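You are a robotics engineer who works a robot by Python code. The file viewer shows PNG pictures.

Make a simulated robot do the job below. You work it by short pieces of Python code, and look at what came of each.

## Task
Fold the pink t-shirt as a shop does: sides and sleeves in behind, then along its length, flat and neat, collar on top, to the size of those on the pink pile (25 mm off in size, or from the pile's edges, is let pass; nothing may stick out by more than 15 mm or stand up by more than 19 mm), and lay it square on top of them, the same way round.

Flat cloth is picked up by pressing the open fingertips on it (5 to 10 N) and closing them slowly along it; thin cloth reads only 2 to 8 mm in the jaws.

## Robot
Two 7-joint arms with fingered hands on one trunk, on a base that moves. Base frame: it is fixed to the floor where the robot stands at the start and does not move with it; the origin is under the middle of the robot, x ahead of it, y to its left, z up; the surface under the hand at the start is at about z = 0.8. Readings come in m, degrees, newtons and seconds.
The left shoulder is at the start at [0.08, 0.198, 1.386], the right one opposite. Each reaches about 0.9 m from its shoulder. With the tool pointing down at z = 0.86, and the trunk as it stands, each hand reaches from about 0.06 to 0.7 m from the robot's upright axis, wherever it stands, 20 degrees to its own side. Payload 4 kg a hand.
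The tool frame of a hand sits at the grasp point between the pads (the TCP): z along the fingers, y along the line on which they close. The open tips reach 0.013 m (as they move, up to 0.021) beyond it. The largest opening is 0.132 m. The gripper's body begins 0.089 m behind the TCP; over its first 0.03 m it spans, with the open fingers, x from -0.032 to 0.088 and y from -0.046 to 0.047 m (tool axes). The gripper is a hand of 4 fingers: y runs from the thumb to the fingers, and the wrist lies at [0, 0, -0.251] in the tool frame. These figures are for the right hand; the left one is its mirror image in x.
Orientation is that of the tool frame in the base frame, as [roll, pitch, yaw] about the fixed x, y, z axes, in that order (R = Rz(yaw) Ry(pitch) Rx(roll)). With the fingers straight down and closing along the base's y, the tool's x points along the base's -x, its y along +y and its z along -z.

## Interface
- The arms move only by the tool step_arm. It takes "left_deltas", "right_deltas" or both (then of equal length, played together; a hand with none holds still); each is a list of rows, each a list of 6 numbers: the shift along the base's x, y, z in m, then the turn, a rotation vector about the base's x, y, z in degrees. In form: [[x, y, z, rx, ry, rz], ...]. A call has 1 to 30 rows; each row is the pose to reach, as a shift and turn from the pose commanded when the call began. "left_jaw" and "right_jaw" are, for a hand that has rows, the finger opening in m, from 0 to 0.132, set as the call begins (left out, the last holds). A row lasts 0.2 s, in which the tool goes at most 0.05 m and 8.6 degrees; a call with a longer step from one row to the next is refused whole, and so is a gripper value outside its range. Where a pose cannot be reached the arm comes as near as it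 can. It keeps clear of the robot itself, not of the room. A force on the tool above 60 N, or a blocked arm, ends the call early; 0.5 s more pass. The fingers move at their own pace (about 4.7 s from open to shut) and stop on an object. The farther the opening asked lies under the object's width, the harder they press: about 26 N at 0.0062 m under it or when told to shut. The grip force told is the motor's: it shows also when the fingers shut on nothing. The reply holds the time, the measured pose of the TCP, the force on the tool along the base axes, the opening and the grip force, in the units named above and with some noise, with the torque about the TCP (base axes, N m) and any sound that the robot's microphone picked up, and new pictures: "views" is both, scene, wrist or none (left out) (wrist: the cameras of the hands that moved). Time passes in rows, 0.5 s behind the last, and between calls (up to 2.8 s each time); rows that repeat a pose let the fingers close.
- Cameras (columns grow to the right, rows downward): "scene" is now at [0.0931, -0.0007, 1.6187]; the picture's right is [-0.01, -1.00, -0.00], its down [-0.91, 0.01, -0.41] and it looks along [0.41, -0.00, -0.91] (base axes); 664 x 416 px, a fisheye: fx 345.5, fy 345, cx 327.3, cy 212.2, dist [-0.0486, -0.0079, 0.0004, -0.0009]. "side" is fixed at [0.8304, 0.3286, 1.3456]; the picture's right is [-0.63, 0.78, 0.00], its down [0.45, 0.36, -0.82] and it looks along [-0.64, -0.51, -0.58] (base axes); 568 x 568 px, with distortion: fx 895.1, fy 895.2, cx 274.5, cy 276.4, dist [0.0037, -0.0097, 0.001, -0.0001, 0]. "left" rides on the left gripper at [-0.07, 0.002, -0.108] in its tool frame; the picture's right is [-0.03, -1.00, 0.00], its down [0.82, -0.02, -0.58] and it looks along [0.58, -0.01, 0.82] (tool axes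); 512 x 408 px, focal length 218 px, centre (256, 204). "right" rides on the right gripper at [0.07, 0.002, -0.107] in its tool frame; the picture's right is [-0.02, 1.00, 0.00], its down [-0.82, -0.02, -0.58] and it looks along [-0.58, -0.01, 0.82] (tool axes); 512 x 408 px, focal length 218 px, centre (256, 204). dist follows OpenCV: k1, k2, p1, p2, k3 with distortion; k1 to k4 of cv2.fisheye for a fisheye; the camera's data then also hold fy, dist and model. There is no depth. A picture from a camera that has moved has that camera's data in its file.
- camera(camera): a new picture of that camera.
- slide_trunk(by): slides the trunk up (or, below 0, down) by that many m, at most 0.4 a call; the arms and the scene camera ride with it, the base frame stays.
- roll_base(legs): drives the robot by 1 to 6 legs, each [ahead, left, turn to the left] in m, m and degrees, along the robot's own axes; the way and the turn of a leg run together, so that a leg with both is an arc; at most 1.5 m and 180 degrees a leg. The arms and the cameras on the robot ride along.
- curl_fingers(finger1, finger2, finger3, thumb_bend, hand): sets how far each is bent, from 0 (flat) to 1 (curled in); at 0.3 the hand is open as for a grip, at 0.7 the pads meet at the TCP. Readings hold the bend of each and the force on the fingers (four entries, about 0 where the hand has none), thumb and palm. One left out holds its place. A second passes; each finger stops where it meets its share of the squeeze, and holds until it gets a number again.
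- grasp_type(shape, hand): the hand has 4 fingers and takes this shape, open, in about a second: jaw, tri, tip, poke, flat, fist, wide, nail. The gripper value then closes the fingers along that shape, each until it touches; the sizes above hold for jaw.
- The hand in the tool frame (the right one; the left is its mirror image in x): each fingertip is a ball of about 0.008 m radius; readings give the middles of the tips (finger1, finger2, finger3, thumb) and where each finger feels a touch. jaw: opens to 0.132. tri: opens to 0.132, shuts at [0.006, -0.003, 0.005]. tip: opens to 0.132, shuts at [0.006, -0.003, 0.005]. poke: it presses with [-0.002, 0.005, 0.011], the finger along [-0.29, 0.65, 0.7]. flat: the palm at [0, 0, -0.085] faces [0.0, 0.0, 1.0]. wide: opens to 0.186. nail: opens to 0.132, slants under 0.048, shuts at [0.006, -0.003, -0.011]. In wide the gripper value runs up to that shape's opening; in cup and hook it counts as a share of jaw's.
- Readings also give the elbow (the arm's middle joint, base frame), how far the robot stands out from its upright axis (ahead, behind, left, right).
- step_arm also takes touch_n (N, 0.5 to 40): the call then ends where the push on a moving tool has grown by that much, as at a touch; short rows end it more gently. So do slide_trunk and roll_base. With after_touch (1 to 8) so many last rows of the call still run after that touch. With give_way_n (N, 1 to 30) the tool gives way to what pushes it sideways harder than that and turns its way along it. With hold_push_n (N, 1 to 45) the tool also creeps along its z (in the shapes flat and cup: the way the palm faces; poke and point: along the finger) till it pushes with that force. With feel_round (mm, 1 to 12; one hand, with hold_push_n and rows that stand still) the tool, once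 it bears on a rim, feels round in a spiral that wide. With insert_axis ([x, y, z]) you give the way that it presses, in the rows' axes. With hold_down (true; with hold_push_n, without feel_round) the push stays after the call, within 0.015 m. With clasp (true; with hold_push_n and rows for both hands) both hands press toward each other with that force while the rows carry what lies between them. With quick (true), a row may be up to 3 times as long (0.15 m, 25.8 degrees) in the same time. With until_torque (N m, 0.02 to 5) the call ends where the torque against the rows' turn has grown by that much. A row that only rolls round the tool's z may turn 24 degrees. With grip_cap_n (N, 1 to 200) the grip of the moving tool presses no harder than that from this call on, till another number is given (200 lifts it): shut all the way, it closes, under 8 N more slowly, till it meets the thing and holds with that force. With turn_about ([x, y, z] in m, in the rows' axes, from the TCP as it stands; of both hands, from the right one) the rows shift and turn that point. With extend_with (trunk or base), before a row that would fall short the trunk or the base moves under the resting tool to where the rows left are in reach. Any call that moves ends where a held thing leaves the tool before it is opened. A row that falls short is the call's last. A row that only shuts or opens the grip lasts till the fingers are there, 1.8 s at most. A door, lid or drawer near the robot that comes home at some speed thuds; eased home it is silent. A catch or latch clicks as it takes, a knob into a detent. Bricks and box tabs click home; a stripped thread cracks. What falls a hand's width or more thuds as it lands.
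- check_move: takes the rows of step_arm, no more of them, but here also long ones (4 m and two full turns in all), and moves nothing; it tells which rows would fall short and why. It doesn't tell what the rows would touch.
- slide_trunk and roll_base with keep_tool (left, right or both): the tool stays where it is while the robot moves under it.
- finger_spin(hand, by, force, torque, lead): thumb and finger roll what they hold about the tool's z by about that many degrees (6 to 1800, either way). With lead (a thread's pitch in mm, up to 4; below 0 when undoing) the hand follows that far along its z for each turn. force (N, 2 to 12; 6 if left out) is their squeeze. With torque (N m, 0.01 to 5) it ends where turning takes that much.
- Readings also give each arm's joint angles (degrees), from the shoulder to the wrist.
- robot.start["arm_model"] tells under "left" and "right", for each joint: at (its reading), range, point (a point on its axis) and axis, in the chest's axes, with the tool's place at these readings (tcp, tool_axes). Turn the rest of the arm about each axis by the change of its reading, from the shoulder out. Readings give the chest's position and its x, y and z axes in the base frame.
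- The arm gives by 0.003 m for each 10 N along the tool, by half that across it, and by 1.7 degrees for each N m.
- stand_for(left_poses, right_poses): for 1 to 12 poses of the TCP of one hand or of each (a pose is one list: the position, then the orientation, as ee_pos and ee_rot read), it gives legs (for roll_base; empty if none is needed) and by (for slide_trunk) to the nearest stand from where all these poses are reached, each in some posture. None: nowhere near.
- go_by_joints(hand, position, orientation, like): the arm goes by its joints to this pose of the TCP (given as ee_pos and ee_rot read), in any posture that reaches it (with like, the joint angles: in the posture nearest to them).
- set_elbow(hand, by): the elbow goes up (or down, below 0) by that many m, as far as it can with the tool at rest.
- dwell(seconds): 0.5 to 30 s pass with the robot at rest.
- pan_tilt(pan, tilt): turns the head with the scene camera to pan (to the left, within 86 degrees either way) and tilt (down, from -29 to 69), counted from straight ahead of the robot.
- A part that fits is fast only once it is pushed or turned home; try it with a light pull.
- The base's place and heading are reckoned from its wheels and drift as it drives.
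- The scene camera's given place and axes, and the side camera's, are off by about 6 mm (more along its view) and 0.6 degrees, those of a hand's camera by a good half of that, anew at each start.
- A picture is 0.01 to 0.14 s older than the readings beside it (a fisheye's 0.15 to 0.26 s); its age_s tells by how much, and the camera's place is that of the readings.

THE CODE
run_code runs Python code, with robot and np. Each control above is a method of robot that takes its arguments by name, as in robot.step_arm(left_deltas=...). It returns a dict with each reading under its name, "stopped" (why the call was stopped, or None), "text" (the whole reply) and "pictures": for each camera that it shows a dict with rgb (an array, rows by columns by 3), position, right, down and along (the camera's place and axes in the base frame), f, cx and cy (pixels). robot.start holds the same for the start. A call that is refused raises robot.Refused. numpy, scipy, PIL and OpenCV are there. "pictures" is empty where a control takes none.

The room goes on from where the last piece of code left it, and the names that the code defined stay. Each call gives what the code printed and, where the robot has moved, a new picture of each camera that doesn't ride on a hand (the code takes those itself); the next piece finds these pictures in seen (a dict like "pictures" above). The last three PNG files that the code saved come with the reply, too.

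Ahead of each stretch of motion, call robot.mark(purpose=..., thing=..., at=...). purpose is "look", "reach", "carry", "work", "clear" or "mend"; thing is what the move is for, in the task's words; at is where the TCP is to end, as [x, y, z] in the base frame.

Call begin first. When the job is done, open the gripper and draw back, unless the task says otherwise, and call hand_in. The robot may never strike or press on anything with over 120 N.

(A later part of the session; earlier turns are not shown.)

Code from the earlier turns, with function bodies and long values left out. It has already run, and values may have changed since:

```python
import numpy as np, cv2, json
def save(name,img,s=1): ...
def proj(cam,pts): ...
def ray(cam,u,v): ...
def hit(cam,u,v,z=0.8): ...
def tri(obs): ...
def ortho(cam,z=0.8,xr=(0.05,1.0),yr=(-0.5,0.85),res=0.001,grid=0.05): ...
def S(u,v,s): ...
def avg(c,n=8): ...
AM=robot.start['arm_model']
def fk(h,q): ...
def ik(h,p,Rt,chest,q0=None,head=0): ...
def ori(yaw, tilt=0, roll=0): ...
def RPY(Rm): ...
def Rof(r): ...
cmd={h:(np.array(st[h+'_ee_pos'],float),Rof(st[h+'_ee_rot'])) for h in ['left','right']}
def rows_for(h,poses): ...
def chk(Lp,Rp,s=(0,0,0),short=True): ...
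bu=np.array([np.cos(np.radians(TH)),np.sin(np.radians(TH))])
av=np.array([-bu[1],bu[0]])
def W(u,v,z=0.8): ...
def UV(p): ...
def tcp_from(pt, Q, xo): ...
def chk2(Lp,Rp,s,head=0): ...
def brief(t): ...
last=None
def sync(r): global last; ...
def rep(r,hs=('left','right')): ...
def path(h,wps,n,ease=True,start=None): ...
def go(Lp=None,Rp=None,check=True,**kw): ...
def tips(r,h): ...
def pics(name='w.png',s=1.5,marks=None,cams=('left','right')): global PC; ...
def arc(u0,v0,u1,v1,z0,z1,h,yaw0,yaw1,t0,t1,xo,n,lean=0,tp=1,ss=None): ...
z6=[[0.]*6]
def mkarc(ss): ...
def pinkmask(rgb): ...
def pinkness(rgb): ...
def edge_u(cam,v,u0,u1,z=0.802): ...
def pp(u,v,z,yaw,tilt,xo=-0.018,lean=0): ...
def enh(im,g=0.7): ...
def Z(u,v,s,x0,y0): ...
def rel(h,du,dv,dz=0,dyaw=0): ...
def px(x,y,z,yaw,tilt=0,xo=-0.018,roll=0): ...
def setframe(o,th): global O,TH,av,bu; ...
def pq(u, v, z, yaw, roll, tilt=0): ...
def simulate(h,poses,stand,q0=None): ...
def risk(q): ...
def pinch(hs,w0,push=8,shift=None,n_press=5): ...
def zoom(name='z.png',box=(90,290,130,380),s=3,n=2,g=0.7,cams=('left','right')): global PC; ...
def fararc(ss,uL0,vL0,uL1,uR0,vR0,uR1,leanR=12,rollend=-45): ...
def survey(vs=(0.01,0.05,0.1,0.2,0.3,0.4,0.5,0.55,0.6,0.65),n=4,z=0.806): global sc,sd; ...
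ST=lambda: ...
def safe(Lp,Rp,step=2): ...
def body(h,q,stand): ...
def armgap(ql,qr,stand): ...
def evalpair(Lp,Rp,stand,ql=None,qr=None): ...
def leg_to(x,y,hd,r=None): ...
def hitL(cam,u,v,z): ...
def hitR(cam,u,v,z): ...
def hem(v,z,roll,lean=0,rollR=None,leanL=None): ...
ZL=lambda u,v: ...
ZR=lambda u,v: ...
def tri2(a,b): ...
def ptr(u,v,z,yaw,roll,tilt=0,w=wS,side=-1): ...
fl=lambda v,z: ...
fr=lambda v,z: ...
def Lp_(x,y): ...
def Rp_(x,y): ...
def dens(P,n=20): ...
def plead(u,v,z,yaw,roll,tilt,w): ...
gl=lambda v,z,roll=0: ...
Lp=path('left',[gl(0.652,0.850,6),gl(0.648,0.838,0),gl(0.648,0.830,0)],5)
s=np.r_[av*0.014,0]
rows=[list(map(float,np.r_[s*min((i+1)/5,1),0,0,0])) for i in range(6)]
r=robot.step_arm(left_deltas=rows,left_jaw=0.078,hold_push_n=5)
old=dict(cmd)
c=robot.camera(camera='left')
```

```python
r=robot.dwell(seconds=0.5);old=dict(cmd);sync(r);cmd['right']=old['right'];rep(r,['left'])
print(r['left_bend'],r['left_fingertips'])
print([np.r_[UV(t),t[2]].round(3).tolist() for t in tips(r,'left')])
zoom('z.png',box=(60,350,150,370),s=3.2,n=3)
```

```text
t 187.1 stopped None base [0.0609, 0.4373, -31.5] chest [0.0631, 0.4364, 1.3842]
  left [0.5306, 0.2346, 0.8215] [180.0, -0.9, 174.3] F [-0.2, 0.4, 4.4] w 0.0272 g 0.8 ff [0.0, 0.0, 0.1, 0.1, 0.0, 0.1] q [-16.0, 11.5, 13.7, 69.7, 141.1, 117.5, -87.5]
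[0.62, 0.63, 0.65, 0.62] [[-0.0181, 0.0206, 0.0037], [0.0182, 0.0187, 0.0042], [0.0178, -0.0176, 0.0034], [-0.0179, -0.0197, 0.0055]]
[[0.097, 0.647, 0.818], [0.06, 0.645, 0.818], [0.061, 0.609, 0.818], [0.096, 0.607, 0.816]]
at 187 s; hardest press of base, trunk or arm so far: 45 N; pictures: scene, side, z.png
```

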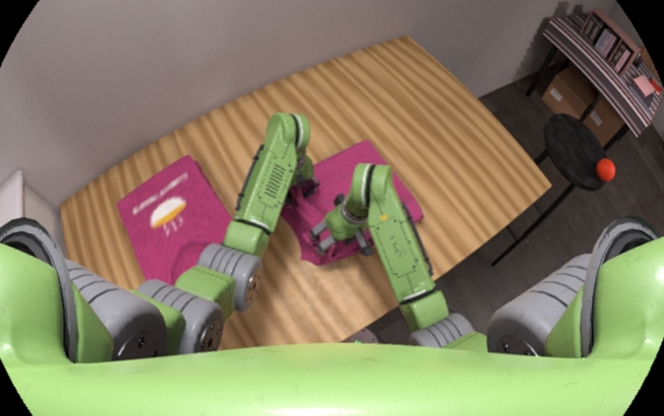

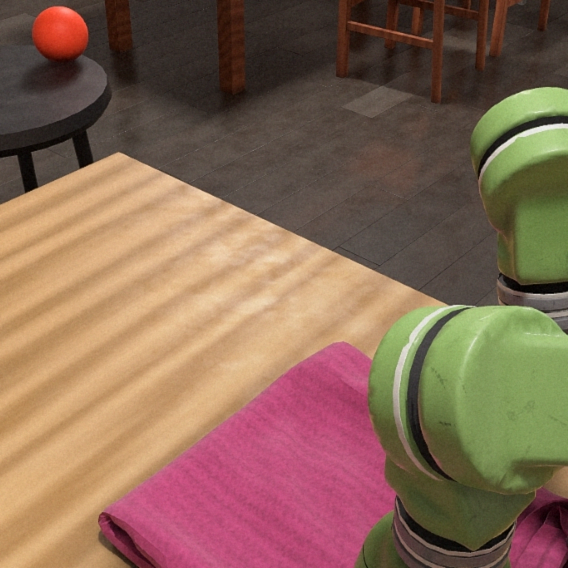

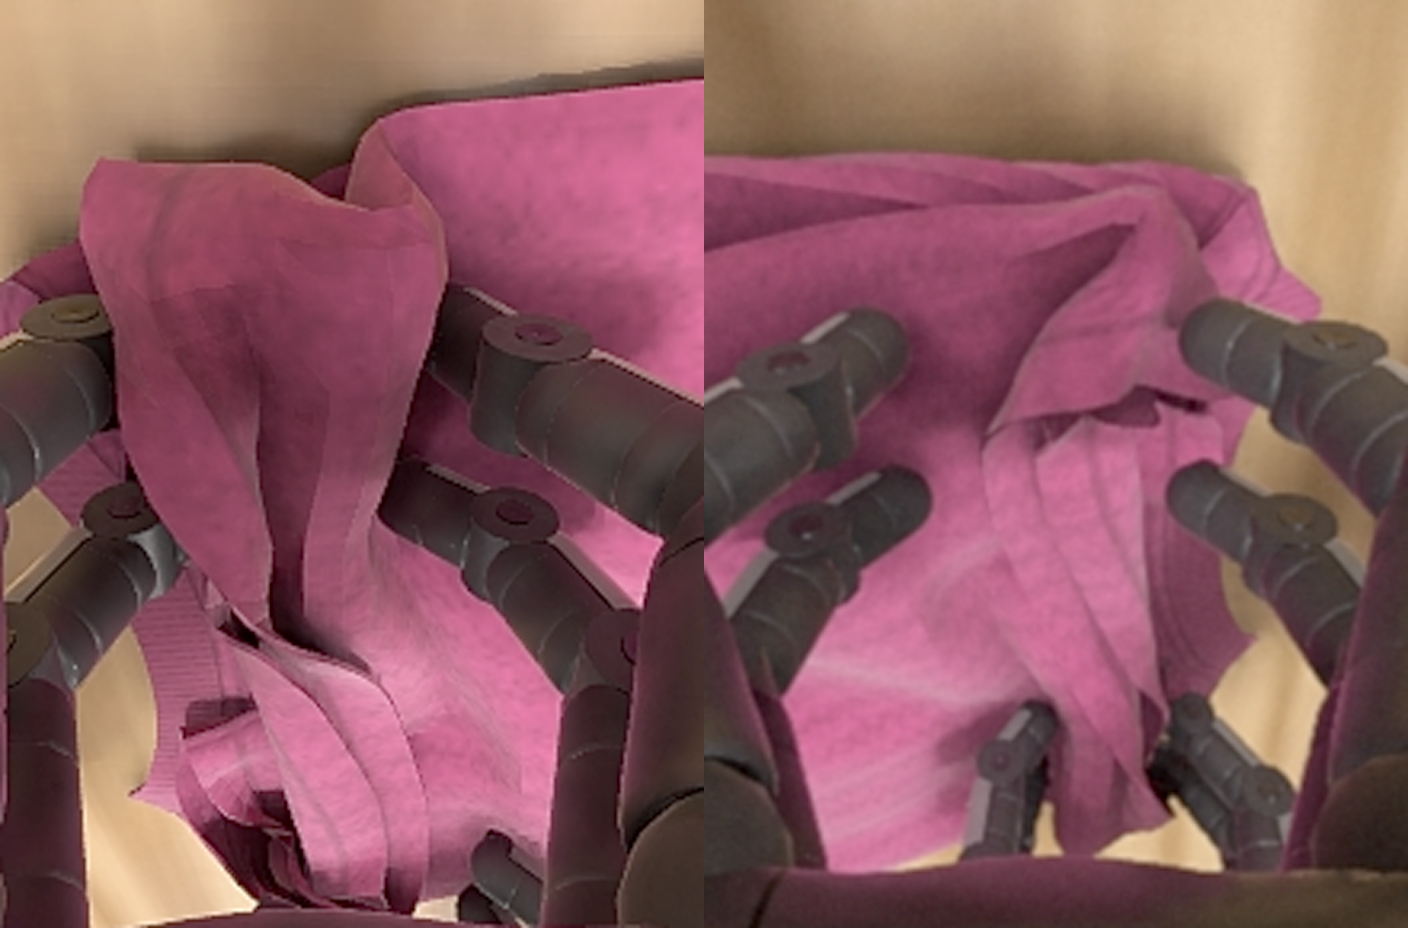

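```python
robot.mark(purpose='mend',thing='smooth the far hem corner of the pink t-shirt',at=list(map(float,cmd['left'][0]+np.r_[av*0.014,0])))
s=np.r_[av*0.013,0]
rows=[list(map(float,np.r_[s*min((i+1)/5,1),0,0,0])) for i in range(5)]
r=robot.step_arm(left_deltas=rows,left_jaw=0.05);old=dict(cmd);sync(r);cmd['right']=old['right'];rep(r,['left'])
print(r['left_bend'],[np.r_[UV(t),t[2]].round(3).tolist() for t in tips(r,'left')])
zoom('z.png',box=(60,350,150,370),s=3.2,n=3)
```

```text
t 188.6 stopped None base [0.0609, 0.4373, -31.6] chest [0.0632, 0.4362, 1.3842]
  left [0.532, 0.2463, 0.822] [-179.8, -0.9, 174.3] F [-1.2, -0.8, 2.8] w 0.044 g 11.3 ff [0.0, 0.0, 0.0, 0.1, 0.0, 0.1] q [-14.7, 9.6, 14.5, 71.5, 140.7, 118.4, -89.3]
[0.61, 0.61, 0.58, 0.55] [[0.097, 0.662, 0.819], [0.061, 0.661, 0.819], [0.061, 0.612, 0.819], [0.097, 0.608, 0.818]]
at 190 s; hardest press of base, trunk or arm so far: 45 N; pictures: scene, side, z.png
```

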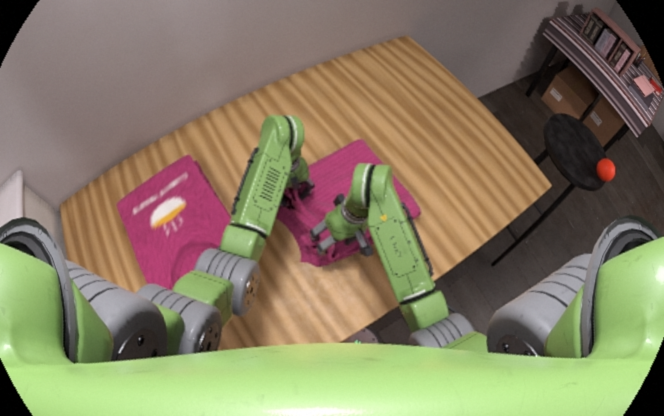

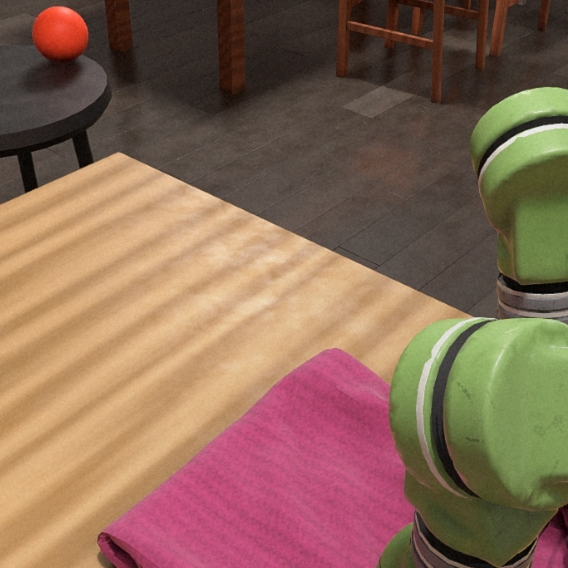

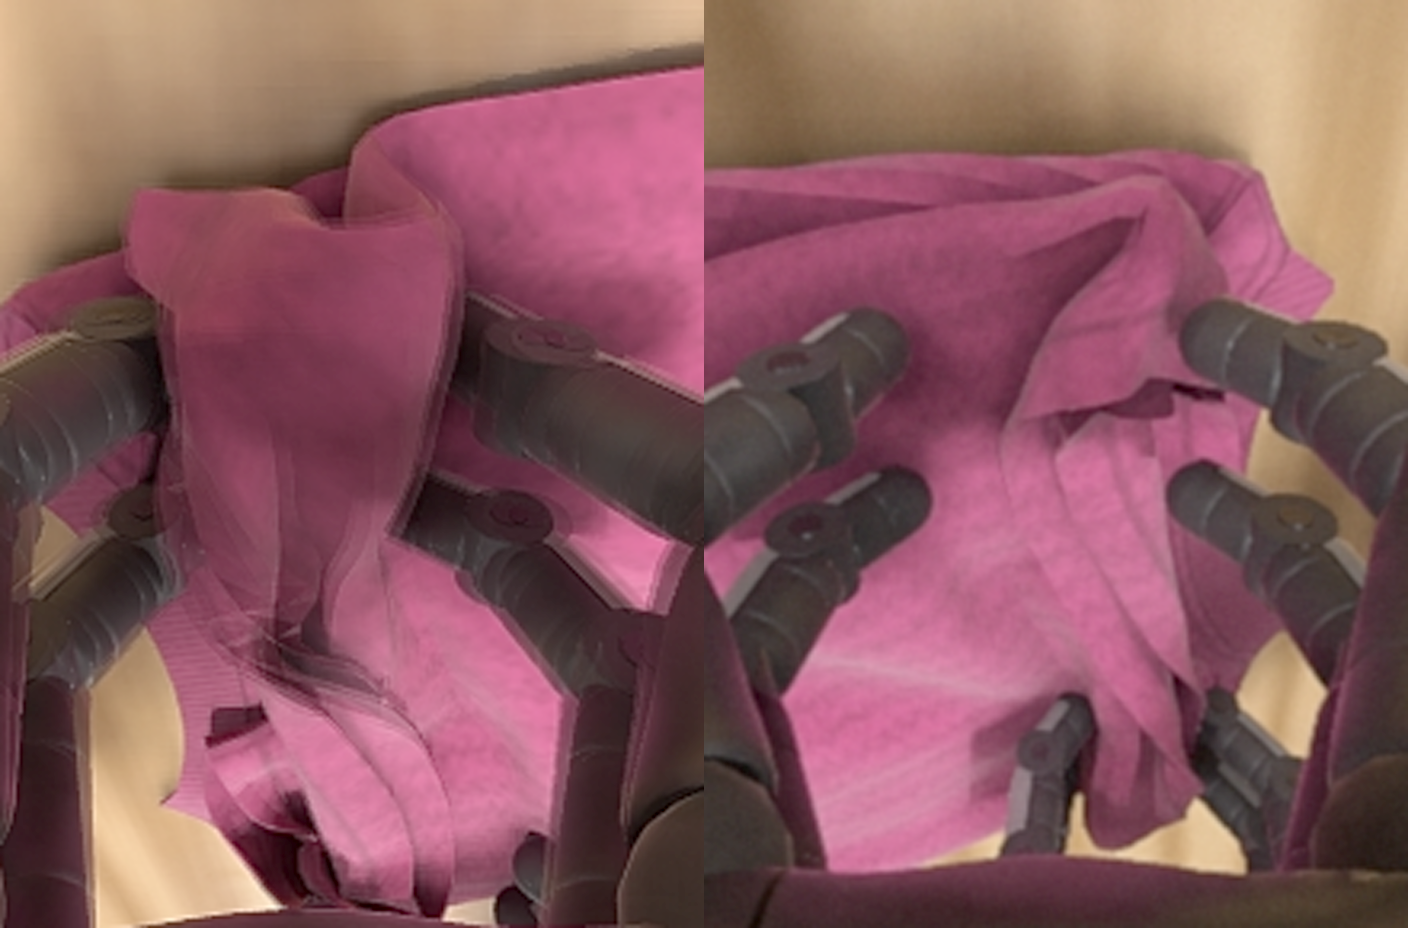

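```python
r=robot.dwell(seconds=0.5);old=dict(cmd);sync(r);cmd['right']=old['right'];rep(r,['left'])
print(r['left_bend'],r['left_fingertips'])
print([np.r_[UV(t),t[2]].round(3).tolist() for t in tips(r,'left')])
zoom('z.png',box=(60,350,150,370),s=3.2,n=1)
```

```text
t 190.2 stopped None base [0.0609, 0.4373, -31.5] chest [0.0631, 0.4364, 1.3842]
  left [0.5321, 0.2472, 0.8217] [180.0, -0.9, 174.3] F [-1.4, 1.2, 5.3] w 0.0227 g 0.5 ff [0.0, 0.0, 0.0, 0.0, 0.1, 0.1] q [-14.7, 9.6, 14.5, 71.4, 140.6, 118.4, -89.3]
[0.65, 0.65, 0.66, 0.62] [[-0.0179, 0.0157, 0.0049], [0.018, 0.0177, 0.0053], [0.0182, -0.0158, 0.0039], [-0.0179, -0.0199, 0.0046]]
[[0.097, 0.655, 0.817], [0.061, 0.657, 0.817], [0.061, 0.624, 0.818], [0.097, 0.619, 0.817]]
at 190 s; hardest press of base, trunk or arm so far: 45 N; pictures: scene, side, z.png
```

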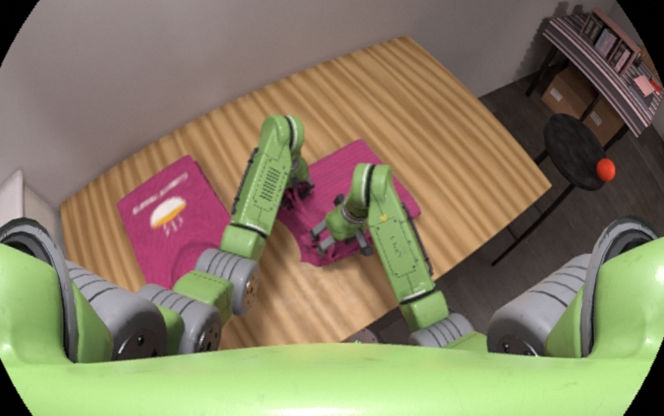

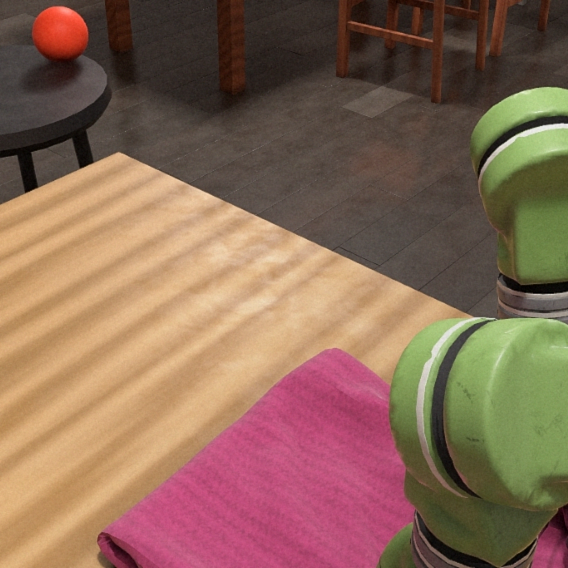

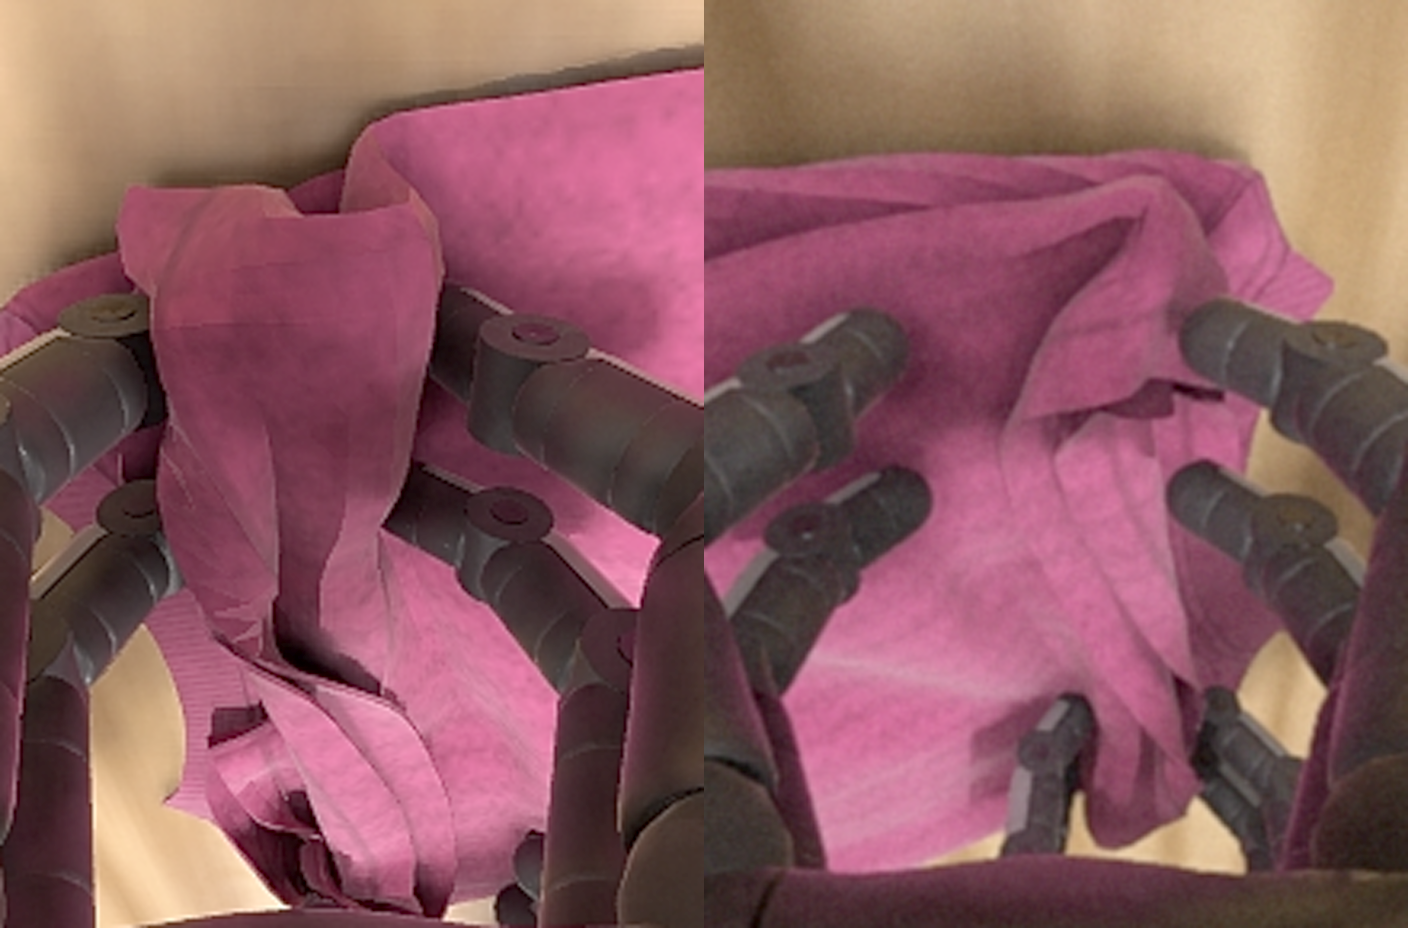

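```python
sc=avg('scene',4)
save('a.png',ortho(sc,0.815,(0.2,0.75),(-0.15,0.5),0.0006))
T=tips(last,'left');Pl=(T[0]+T[1])/2;print(Pl,UV(Pl))
Q0=cmd['left'][1];off=Q0.T@(Pl-cmd['left'][0]);print(off)
def pl(dv,roll,tilt=1,dz=0,du=0):
    Q=ori(-5.6,tilt,roll);return (Pl+np.r_[av*dv+bu*du,dz]-Q@off,Q)
Lq=[pl(0,0),pl(0,-25),pl(0.03,-25),pl(0.06,-25)]
for uu,vv,ro,ti in [(0.075,0.45,0,0),(0.075,0.47,8,0),(0.075,0.45,8,-5)]:
    A=pq(uu,vv,0.82,-5.6,ro,ti)
    e,a,b=evalpair(Lq,[A]*4,ST());print(e,np.round(a[-1][0]),np.round(b[-1][0]))
print(np.array(AM['left']['range']))
print(brief(chk(Lq,[A]*4)))
```

```text
[0.5336 0.2638 0.8166] [0.0789 0.6561]
[0.     0.0167 0.0051]
['e0/0 r-0/-0 g30', 'e5/0 r-0/-0 g108', 'e5/0 r0/-0 g138', 'e4/0 r0/-0 g169'] [   5.    9.  -12.  103.  163.  114. -104.] [-12.  26.  12.  49. 146. 106.  43.]
['e0/0 r-0/-0 g45', 'e5/0 r-0/-0 g94', 'e5/0 r0/-0 g125', 'e4/0 r0/-0 g155'] [   5.    9.  -12.  103.  163.  114. -104.] [-11.  28.  11.  48. 153. 108.  40.]
['e0/0 r-0/-0 g67', 'e5/0 r-0/-0 g114', 'e5/0 r0/-0 g145', 'e4/0 r0/-0 g175'] [   5.    9.  -12.  103.  163.  114. -104.] [ -8.  23.  13.  52. 156. 104.  38.]
[[-107.  107.]
 [ -66.  124.]
 [ -26.   95.]
 [   2.  147.]
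 [-164.  164.]
 [-164.  164.]
 [-172.  172.]]
l:2,3,4 he shoulder) short by 0.001 m and 5.0 degrees
at 190 s; hardest press of base, trunk or arm so far: 45 N; pictures: scene, side, a.png
```

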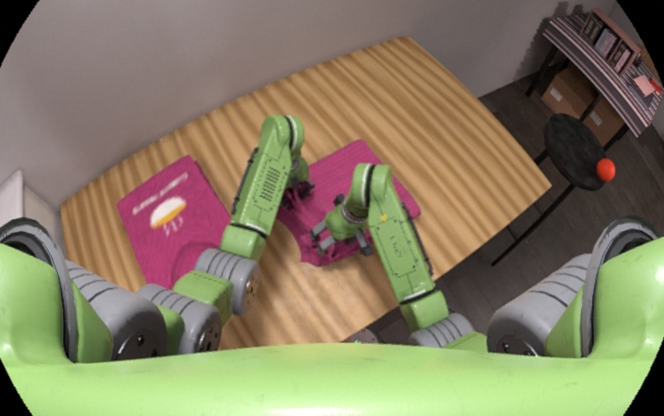

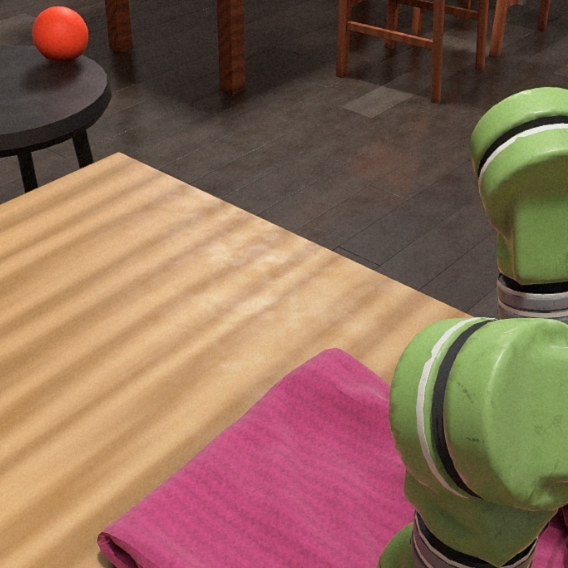

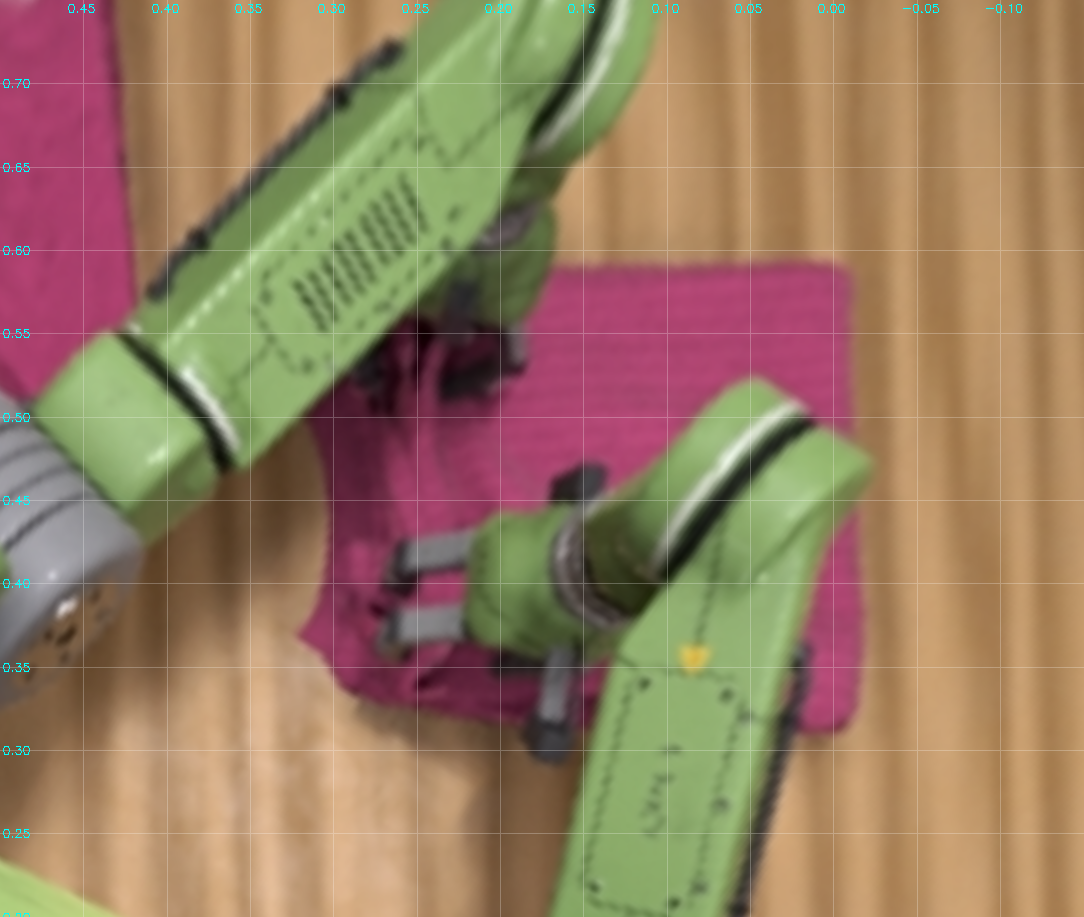

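```python
def pw(x,y,z,yaw,roll,tilt=0):
    Q=ori(yaw,tilt,roll);return (tcp_from((x,y,z),Q,0.0),Q)
Rp=path('right',[pw(0.365,0.20,0.872,-5,14,-4),pw(0.46,0.10,0.878,-2,8,-3),pw(0.525,0.062,0.85,0,2,-1),pw(0.528,0.06,0.824,0,0,0)],12)
e,a,b=evalpair([cmd['left']]*12,Rp,ST());print(e)
robot.mark(purpose='mend',thing='hold the pink t-shirt down',at=list(map(float,Rp[-1][0])))
oldL=cmd['left']
r=go(None,Rp)
r=robot.step_arm(right_deltas=z6*6,hold_push_n=8);sync(r);rep(r)
print(tips(r,'right').round(3),tips(r,'left').round(3))
```

```text
['e0/0 r-0/-18 g56', 'e0/0 r-0/-17 g63', 'e0/0 r-0/-14 g68', 'e0/0 r-0/-11 g68', 'e0/0 r-0/-6 g63', 'e0/0 r-0/-2 g56', 'e0/0 r-0/-0 g51', 'e0/0 r-0/-0 g47', 'e0/0 r-0/-0 g43', 'e0/0 r-0/-0 g38', 'e0/0 r-0/-0 g32', 'e0/0 r-0/-0 g27']
t 193.0 stopped None base [0.0609, 0.4373, -31.5] chest [0.0646, 0.436, 1.3842]
  right [0.5283, 0.0583, 0.8289] [179.9, -0.2, 180.0] F [-1.2, 0.6, -0.3] w 0.05 g 0.1 ff [0.0, 0.1, 0.1, 0.1, 0.0, 0.1] q [-13.1, 31.1, 11.3, 43.2, 147.6, 103.5, 39.0]
t 194.8 stopped None base [0.0609, 0.4373, -31.5] chest [0.0634, 0.4365, 1.3842]
  left [0.5321, 0.2473, 0.8219] [180.0, -0.8, 174.3] F [-1.0, 1.0, 5.3] w 0.0225 g 0.5 ff [0.0, 0.0, 0.0, 0.0, 0.0, 0.0] q [-14.7, 9.5, 14.6, 71.6, 140.5, 118.4, -89.3]
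  right [0.5285, 0.058, 0.8235] [179.9, 0.2, 179.9] F [-2.1, -0.8, 6.7] w 0.0508 g 0.0 ff [0.0, 0.0, 0.0, 0.0, 0.1, 0.0] q [-13.0, 31.8, 10.2, 42.4, 148.6, 101.5, 39.9]
[[0.51  0.091 0.818]
 [0.547 0.091 0.819]
 [0.547 0.025 0.818]
 [0.511 0.026 0.818]] [[0.551 0.261 0.817]
 [0.516 0.267 0.817]
 [0.513 0.232 0.818]
 [0.548 0.226 0.817]]
at 195 s; hardest press of base, trunk or arm so far: 45 N; pictures: scene, side
```

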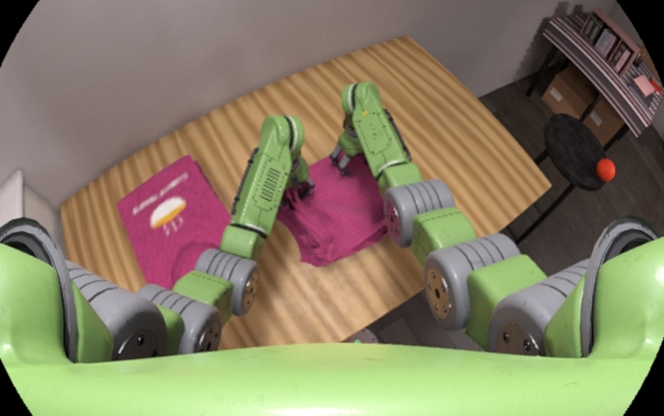

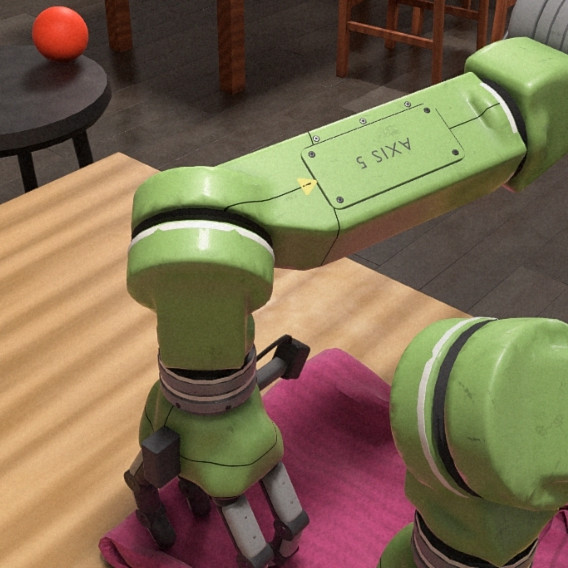

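```python
T=tips(last,'left');Pl=(T[0]+T[1])/2
Q0=cmd['left'][1];off=Q0.T@(Pl-cmd['left'][0])
def pl(dy,roll,tilt=1,dz=0,dx=0):
    Q=ori(-5.6,tilt,roll);return (Pl+np.r_[dx,dy,dz]-Q@off,Q)
Lp=[pl(0.001,-4),pl(0.002,-9),pl(0.004,-14),pl(0.008,-18,dz=-0.0005),pl(0.014,-18,dz=-0.0005),pl(0.021,-18,dz=-0.0005),pl(0.027,-18,dz=-0.0005),pl(0.031,-18,dz=-0.0005)]
print(brief(chk(Lp,None)))
robot.mark(purpose='mend',thing='smooth the far hem corner of the pink t-shirt',at=list(map(float,Lp[-1][0])))
r=go(Lp,None);rep(r,['right'])
print(tips(r,'left').round(3))
zoom('z.png',box=(60,350,130,390),s=3,n=1)
```

```text
every row is in reach
t 197.0 stopped None base [0.0609, 0.4373, -31.5] chest [0.0633, 0.4367, 1.3842]
  left [0.5319, 0.2815, 0.8249] [-162.0, -1.5, 174.3] F [1.0, -0.7, 2.2] w 0.0227 g 0.8 ff [0.0, 0.0, 0.0, 0.0, 0.0, 0.1] q [-1.8, -2.3, 15.0, 84.8, 161.1, 109.6, -96.4]
t 197.0 stopped None base [0.0609, 0.4373, -31.5] chest [0.0633, 0.4367, 1.3842]
  right [0.5288, 0.0584, 0.8236] [179.9, 0.1, 180.0] F [-3.1, -0.2, 7.8] w 0.0488 g 0.2 ff [0.1, 0.0, 0.1, 0.0, 0.1, 0.1] q [-13.0, 32.0, 10.2, 42.3, 148.6, 101.5, 39.9]
[[0.551 0.293 0.815]
 [0.515 0.298 0.815]
 [0.512 0.263 0.827]
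 [0.547 0.258 0.827]]
at 197 s; hardest press of base, trunk or arm so far: 45 N; pictures: scene, side, z.png
```

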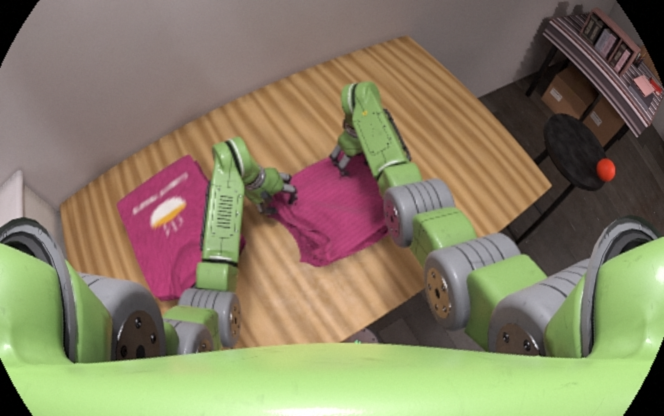

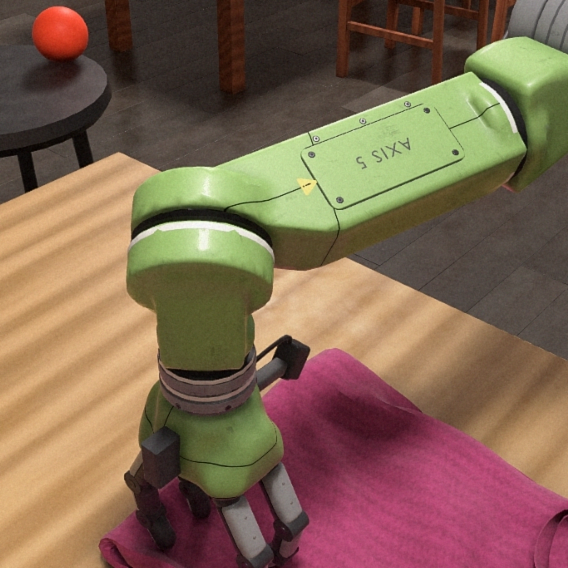

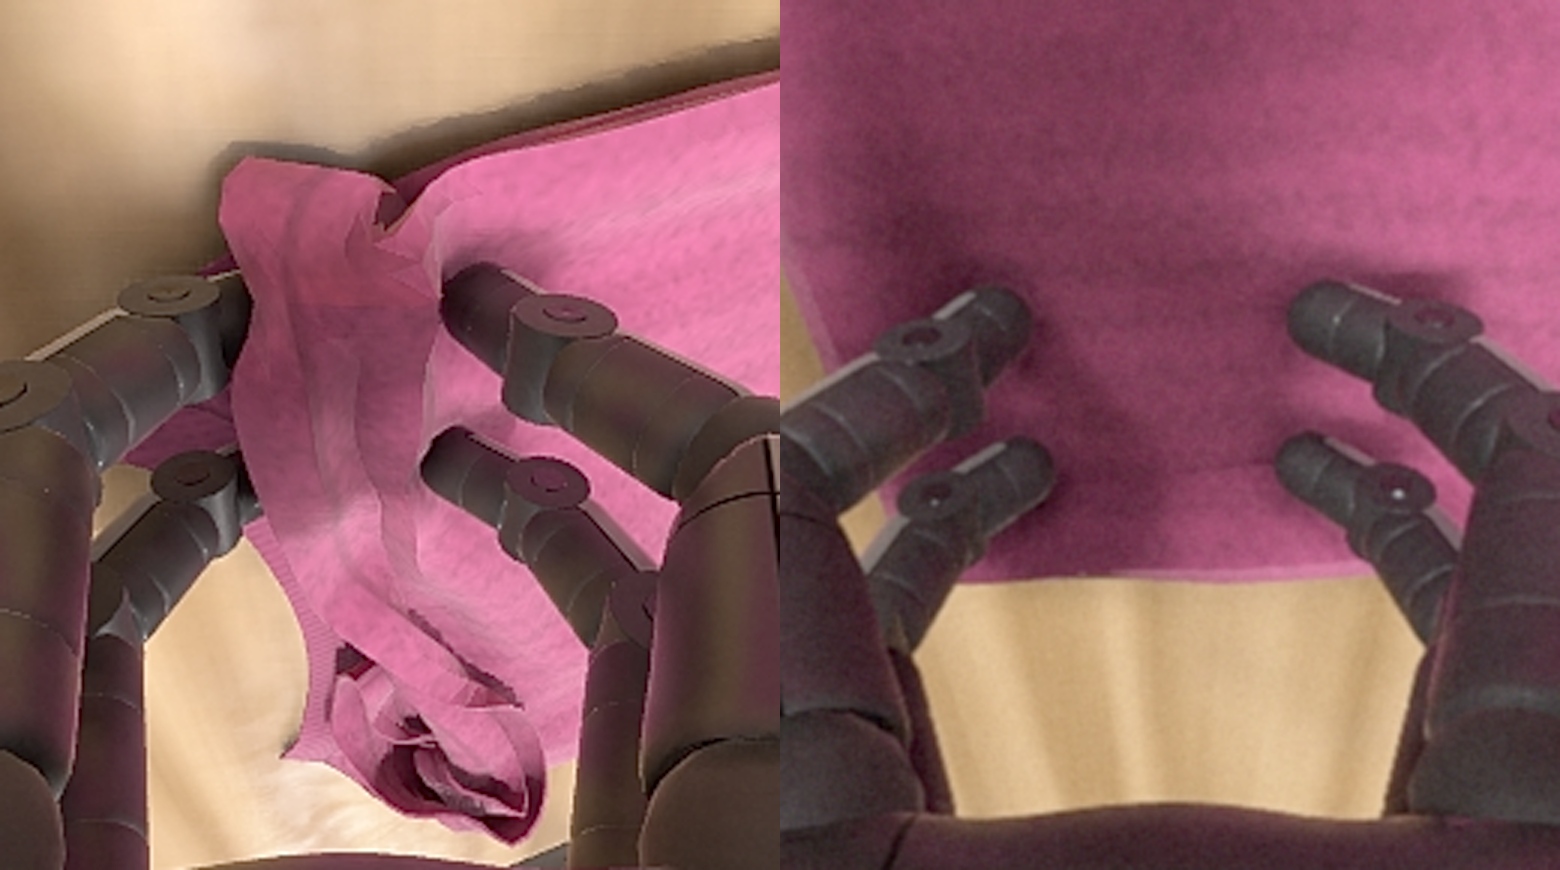

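```python
Lp=[pl(0.035,-18,dz=-0.001),pl(0.040,-18,dz=-0.001),pl(0.045,-18,dz=-0.001),pl(0.049,-18,dz=-0.001)]
r=go(Lp,None);rep(r,['right'])
print(tips(r,'left').round(3))
zoom('z.png',box=(60,350,130,390),s=4,n=2,cams=('left',))
sc=avg('scene',4);save('a.png',enh(cv2.resize(sc['rgb'][140:280,230:430],None,fx=6,fy=6,interpolation=cv2.INTER_CUBIC),0.7))
```

```text
t 198.6 stopped None base [0.0609, 0.4373, -31.5] chest [0.0635, 0.4367, 1.3842]
  left [0.5322, 0.2993, 0.8245] [-162.1, -1.5, 174.3] F [0.7, -1.0, 2.5] w 0.0227 g 0.9 ff [0.0, 0.0, 0.0, 0.0, 0.1, 0.0] q [0.6, -4.2, 15.5, 86.3, 160.8, 110.9, -99.2]
t 198.6 stopped None base [0.0609, 0.4373, -31.5] chest [0.0635, 0.4367, 1.3842]
  right [0.5288, 0.0584, 0.8234] [179.9, 0.1, 180.0] F [-3.1, -0.1, 7.6] w 0.0498 g 0.0 ff [0.0, 0.0, 0.0, 0.0, 0.0, 0.0] q [-13.0, 32.0, 10.1, 42.3, 148.7, 101.5, 39.9]
[[0.551 0.311 0.814]
 [0.516 0.316 0.814]
 [0.512 0.281 0.827]
 [0.547 0.276 0.826]]
at 201 s; hardest press of base, trunk or arm so far: 45 N; pictures: scene, side, z.png, a.png
```

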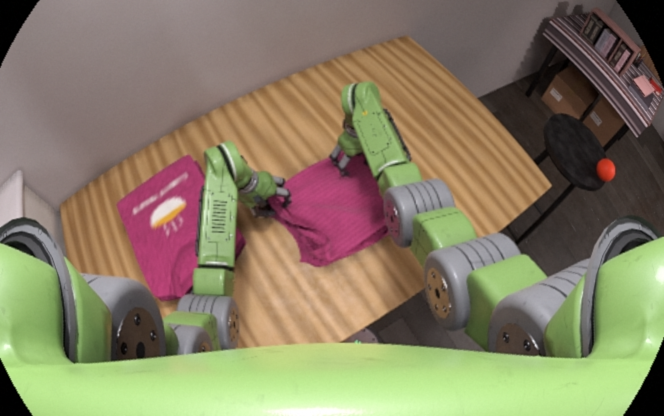

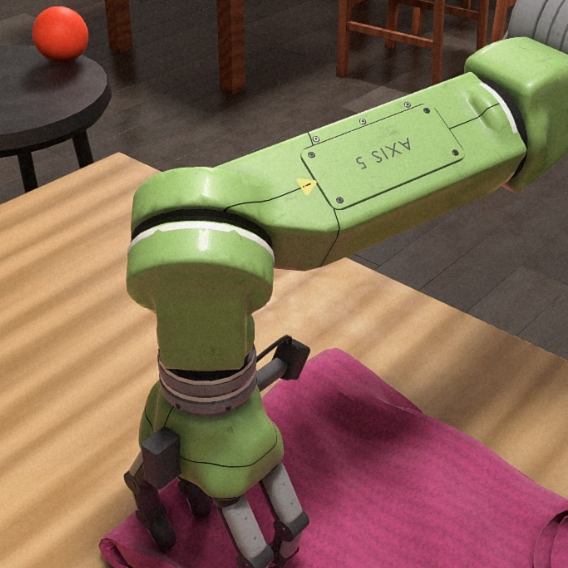

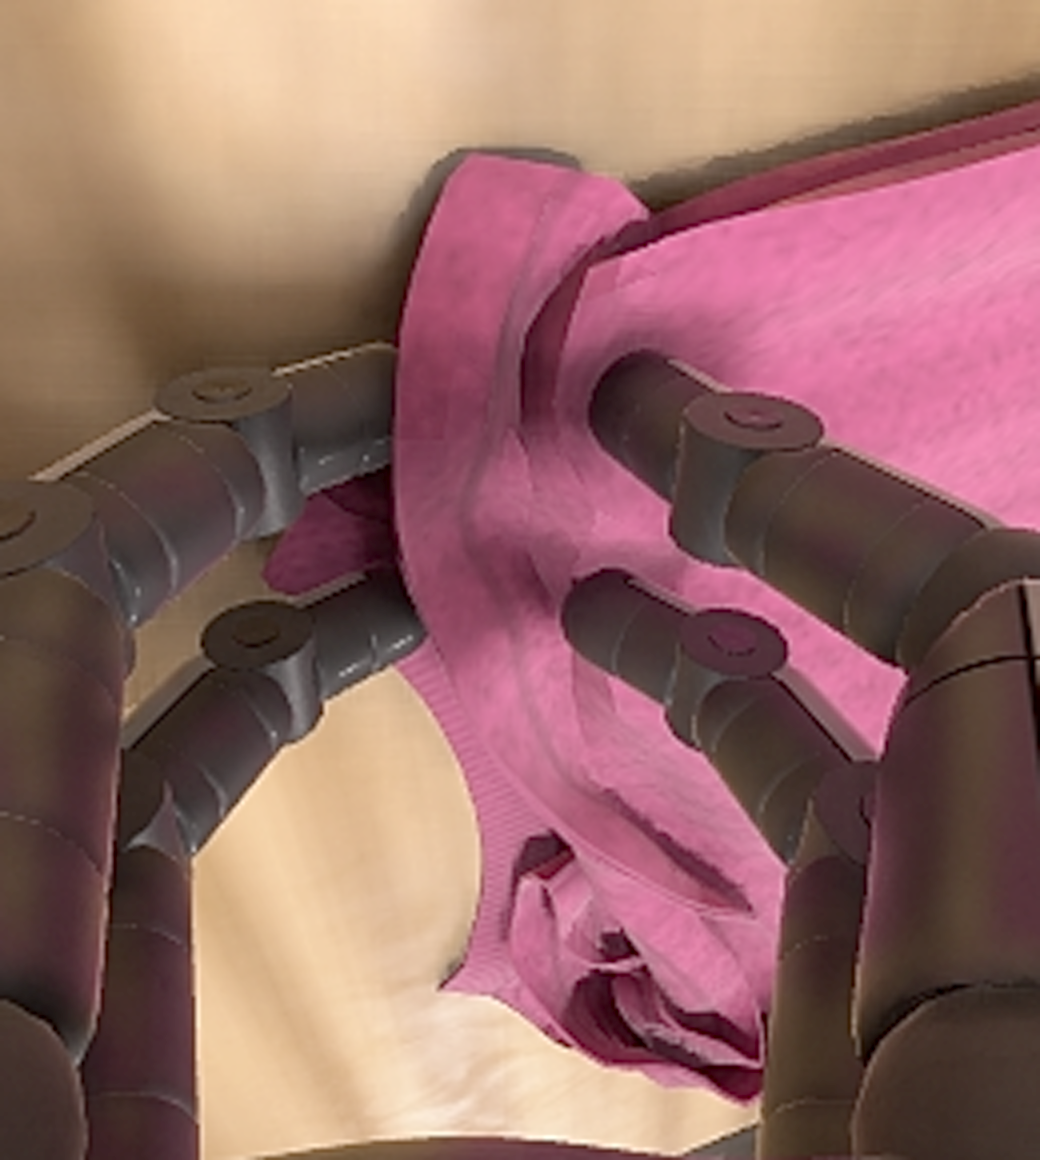

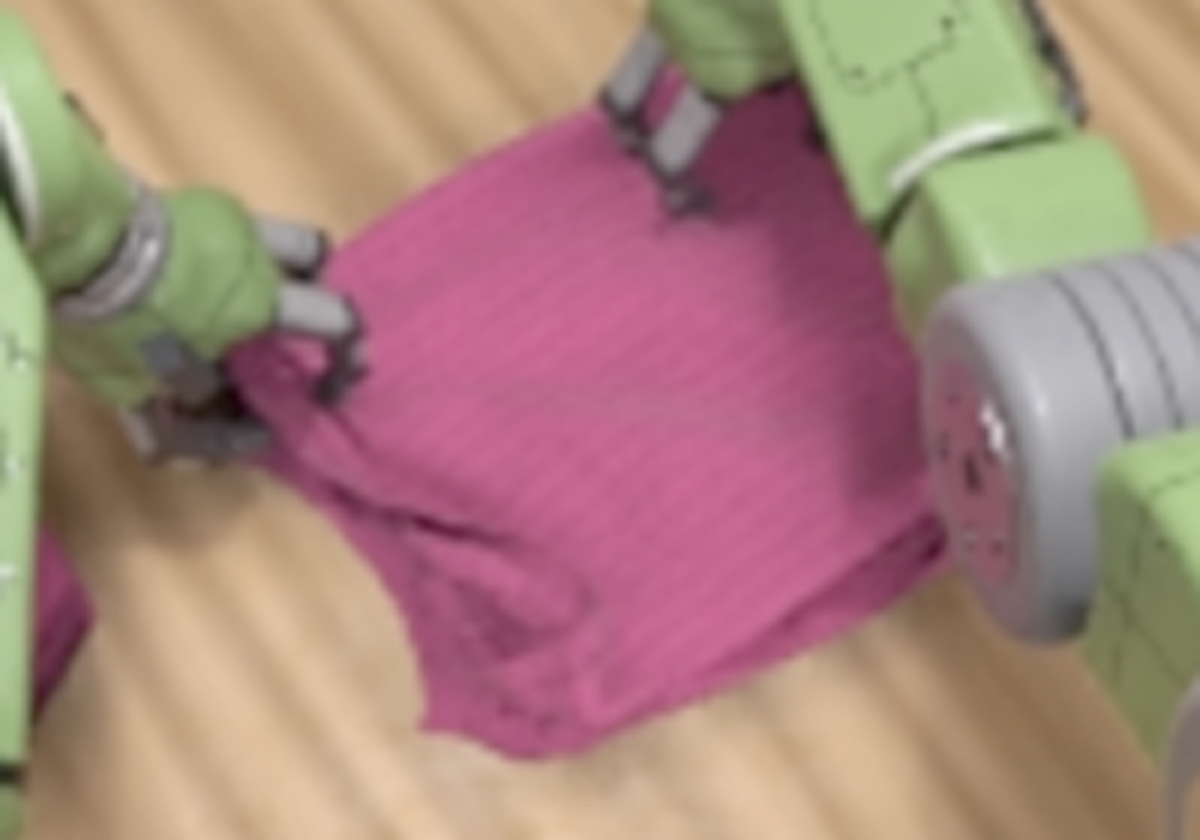

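```python
Lp=[pl(0.052,-18,dz=0.003),pl(0.059,-18,dz=0.006),pl(0.068,-18,dz=0.009),pl(0.076,-18,dz=0.016),pl(0.079,-18,dz=0.028),pl(0.076,-18,dz=0.040),pl(0.072,-18,dz=0.046)]
r=go(Lp,None,left_jaw=0.021);rep(r,['right'])
print(tips(r,'left').round(3))
zoom('z.png',box=(60,350,130,390),s=4,n=2,cams=('left',))
sc=avg('scene',4);save('a.png',enh(cv2.resize(sc['rgb'][140:280,230:430],None,fx=6,fy=6,interpolation=cv2.INTER_CUBIC),0.7))
```

```text
t 206.6 stopped stopped in row 6 (left hand): the held thing left the tool; the commanded pose is now the measured one base [0.0609, 0.4373, -31.5] chest [0.0643, 0.4364, 1.3842]
  left [0.532, 0.3274, 0.8619] [-162.1, -1.5, 174.3] F [0.1, 0.7, 0.2] w 0.0208 g 0.1 ff [0.0, 0.0, 0.0, 0.0, 0.0, 0.1] q [4.5, -8.8, 20.8, 92.3, 155.3, 122.0, -107.0]
t 206.6 stopped stopped in row 6 (left hand): the held thing left the tool; the commanded pose is now the measured one base [0.0609, 0.4373, -31.5] chest [0.0643, 0.4364, 1.3842]
  right [0.5296, 0.058, 0.8246] [179.9, 0.0, 180.0] F [-2.2, -0.1, 3.9] w 0.0503 g 0.1 ff [0.0, 0.1, 0.0, 0.0, 0.0, 0.0] q [-13.0, 31.9, 10.3, 42.3, 148.4, 101.9, 39.7]
[[0.551 0.34  0.851]
 [0.516 0.345 0.853]
 [0.513 0.311 0.863]
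 [0.548 0.306 0.863]]
at 207 s; hardest press of base, trunk or arm so far: 45 N; pictures: scene, side, z.png, a.png
```

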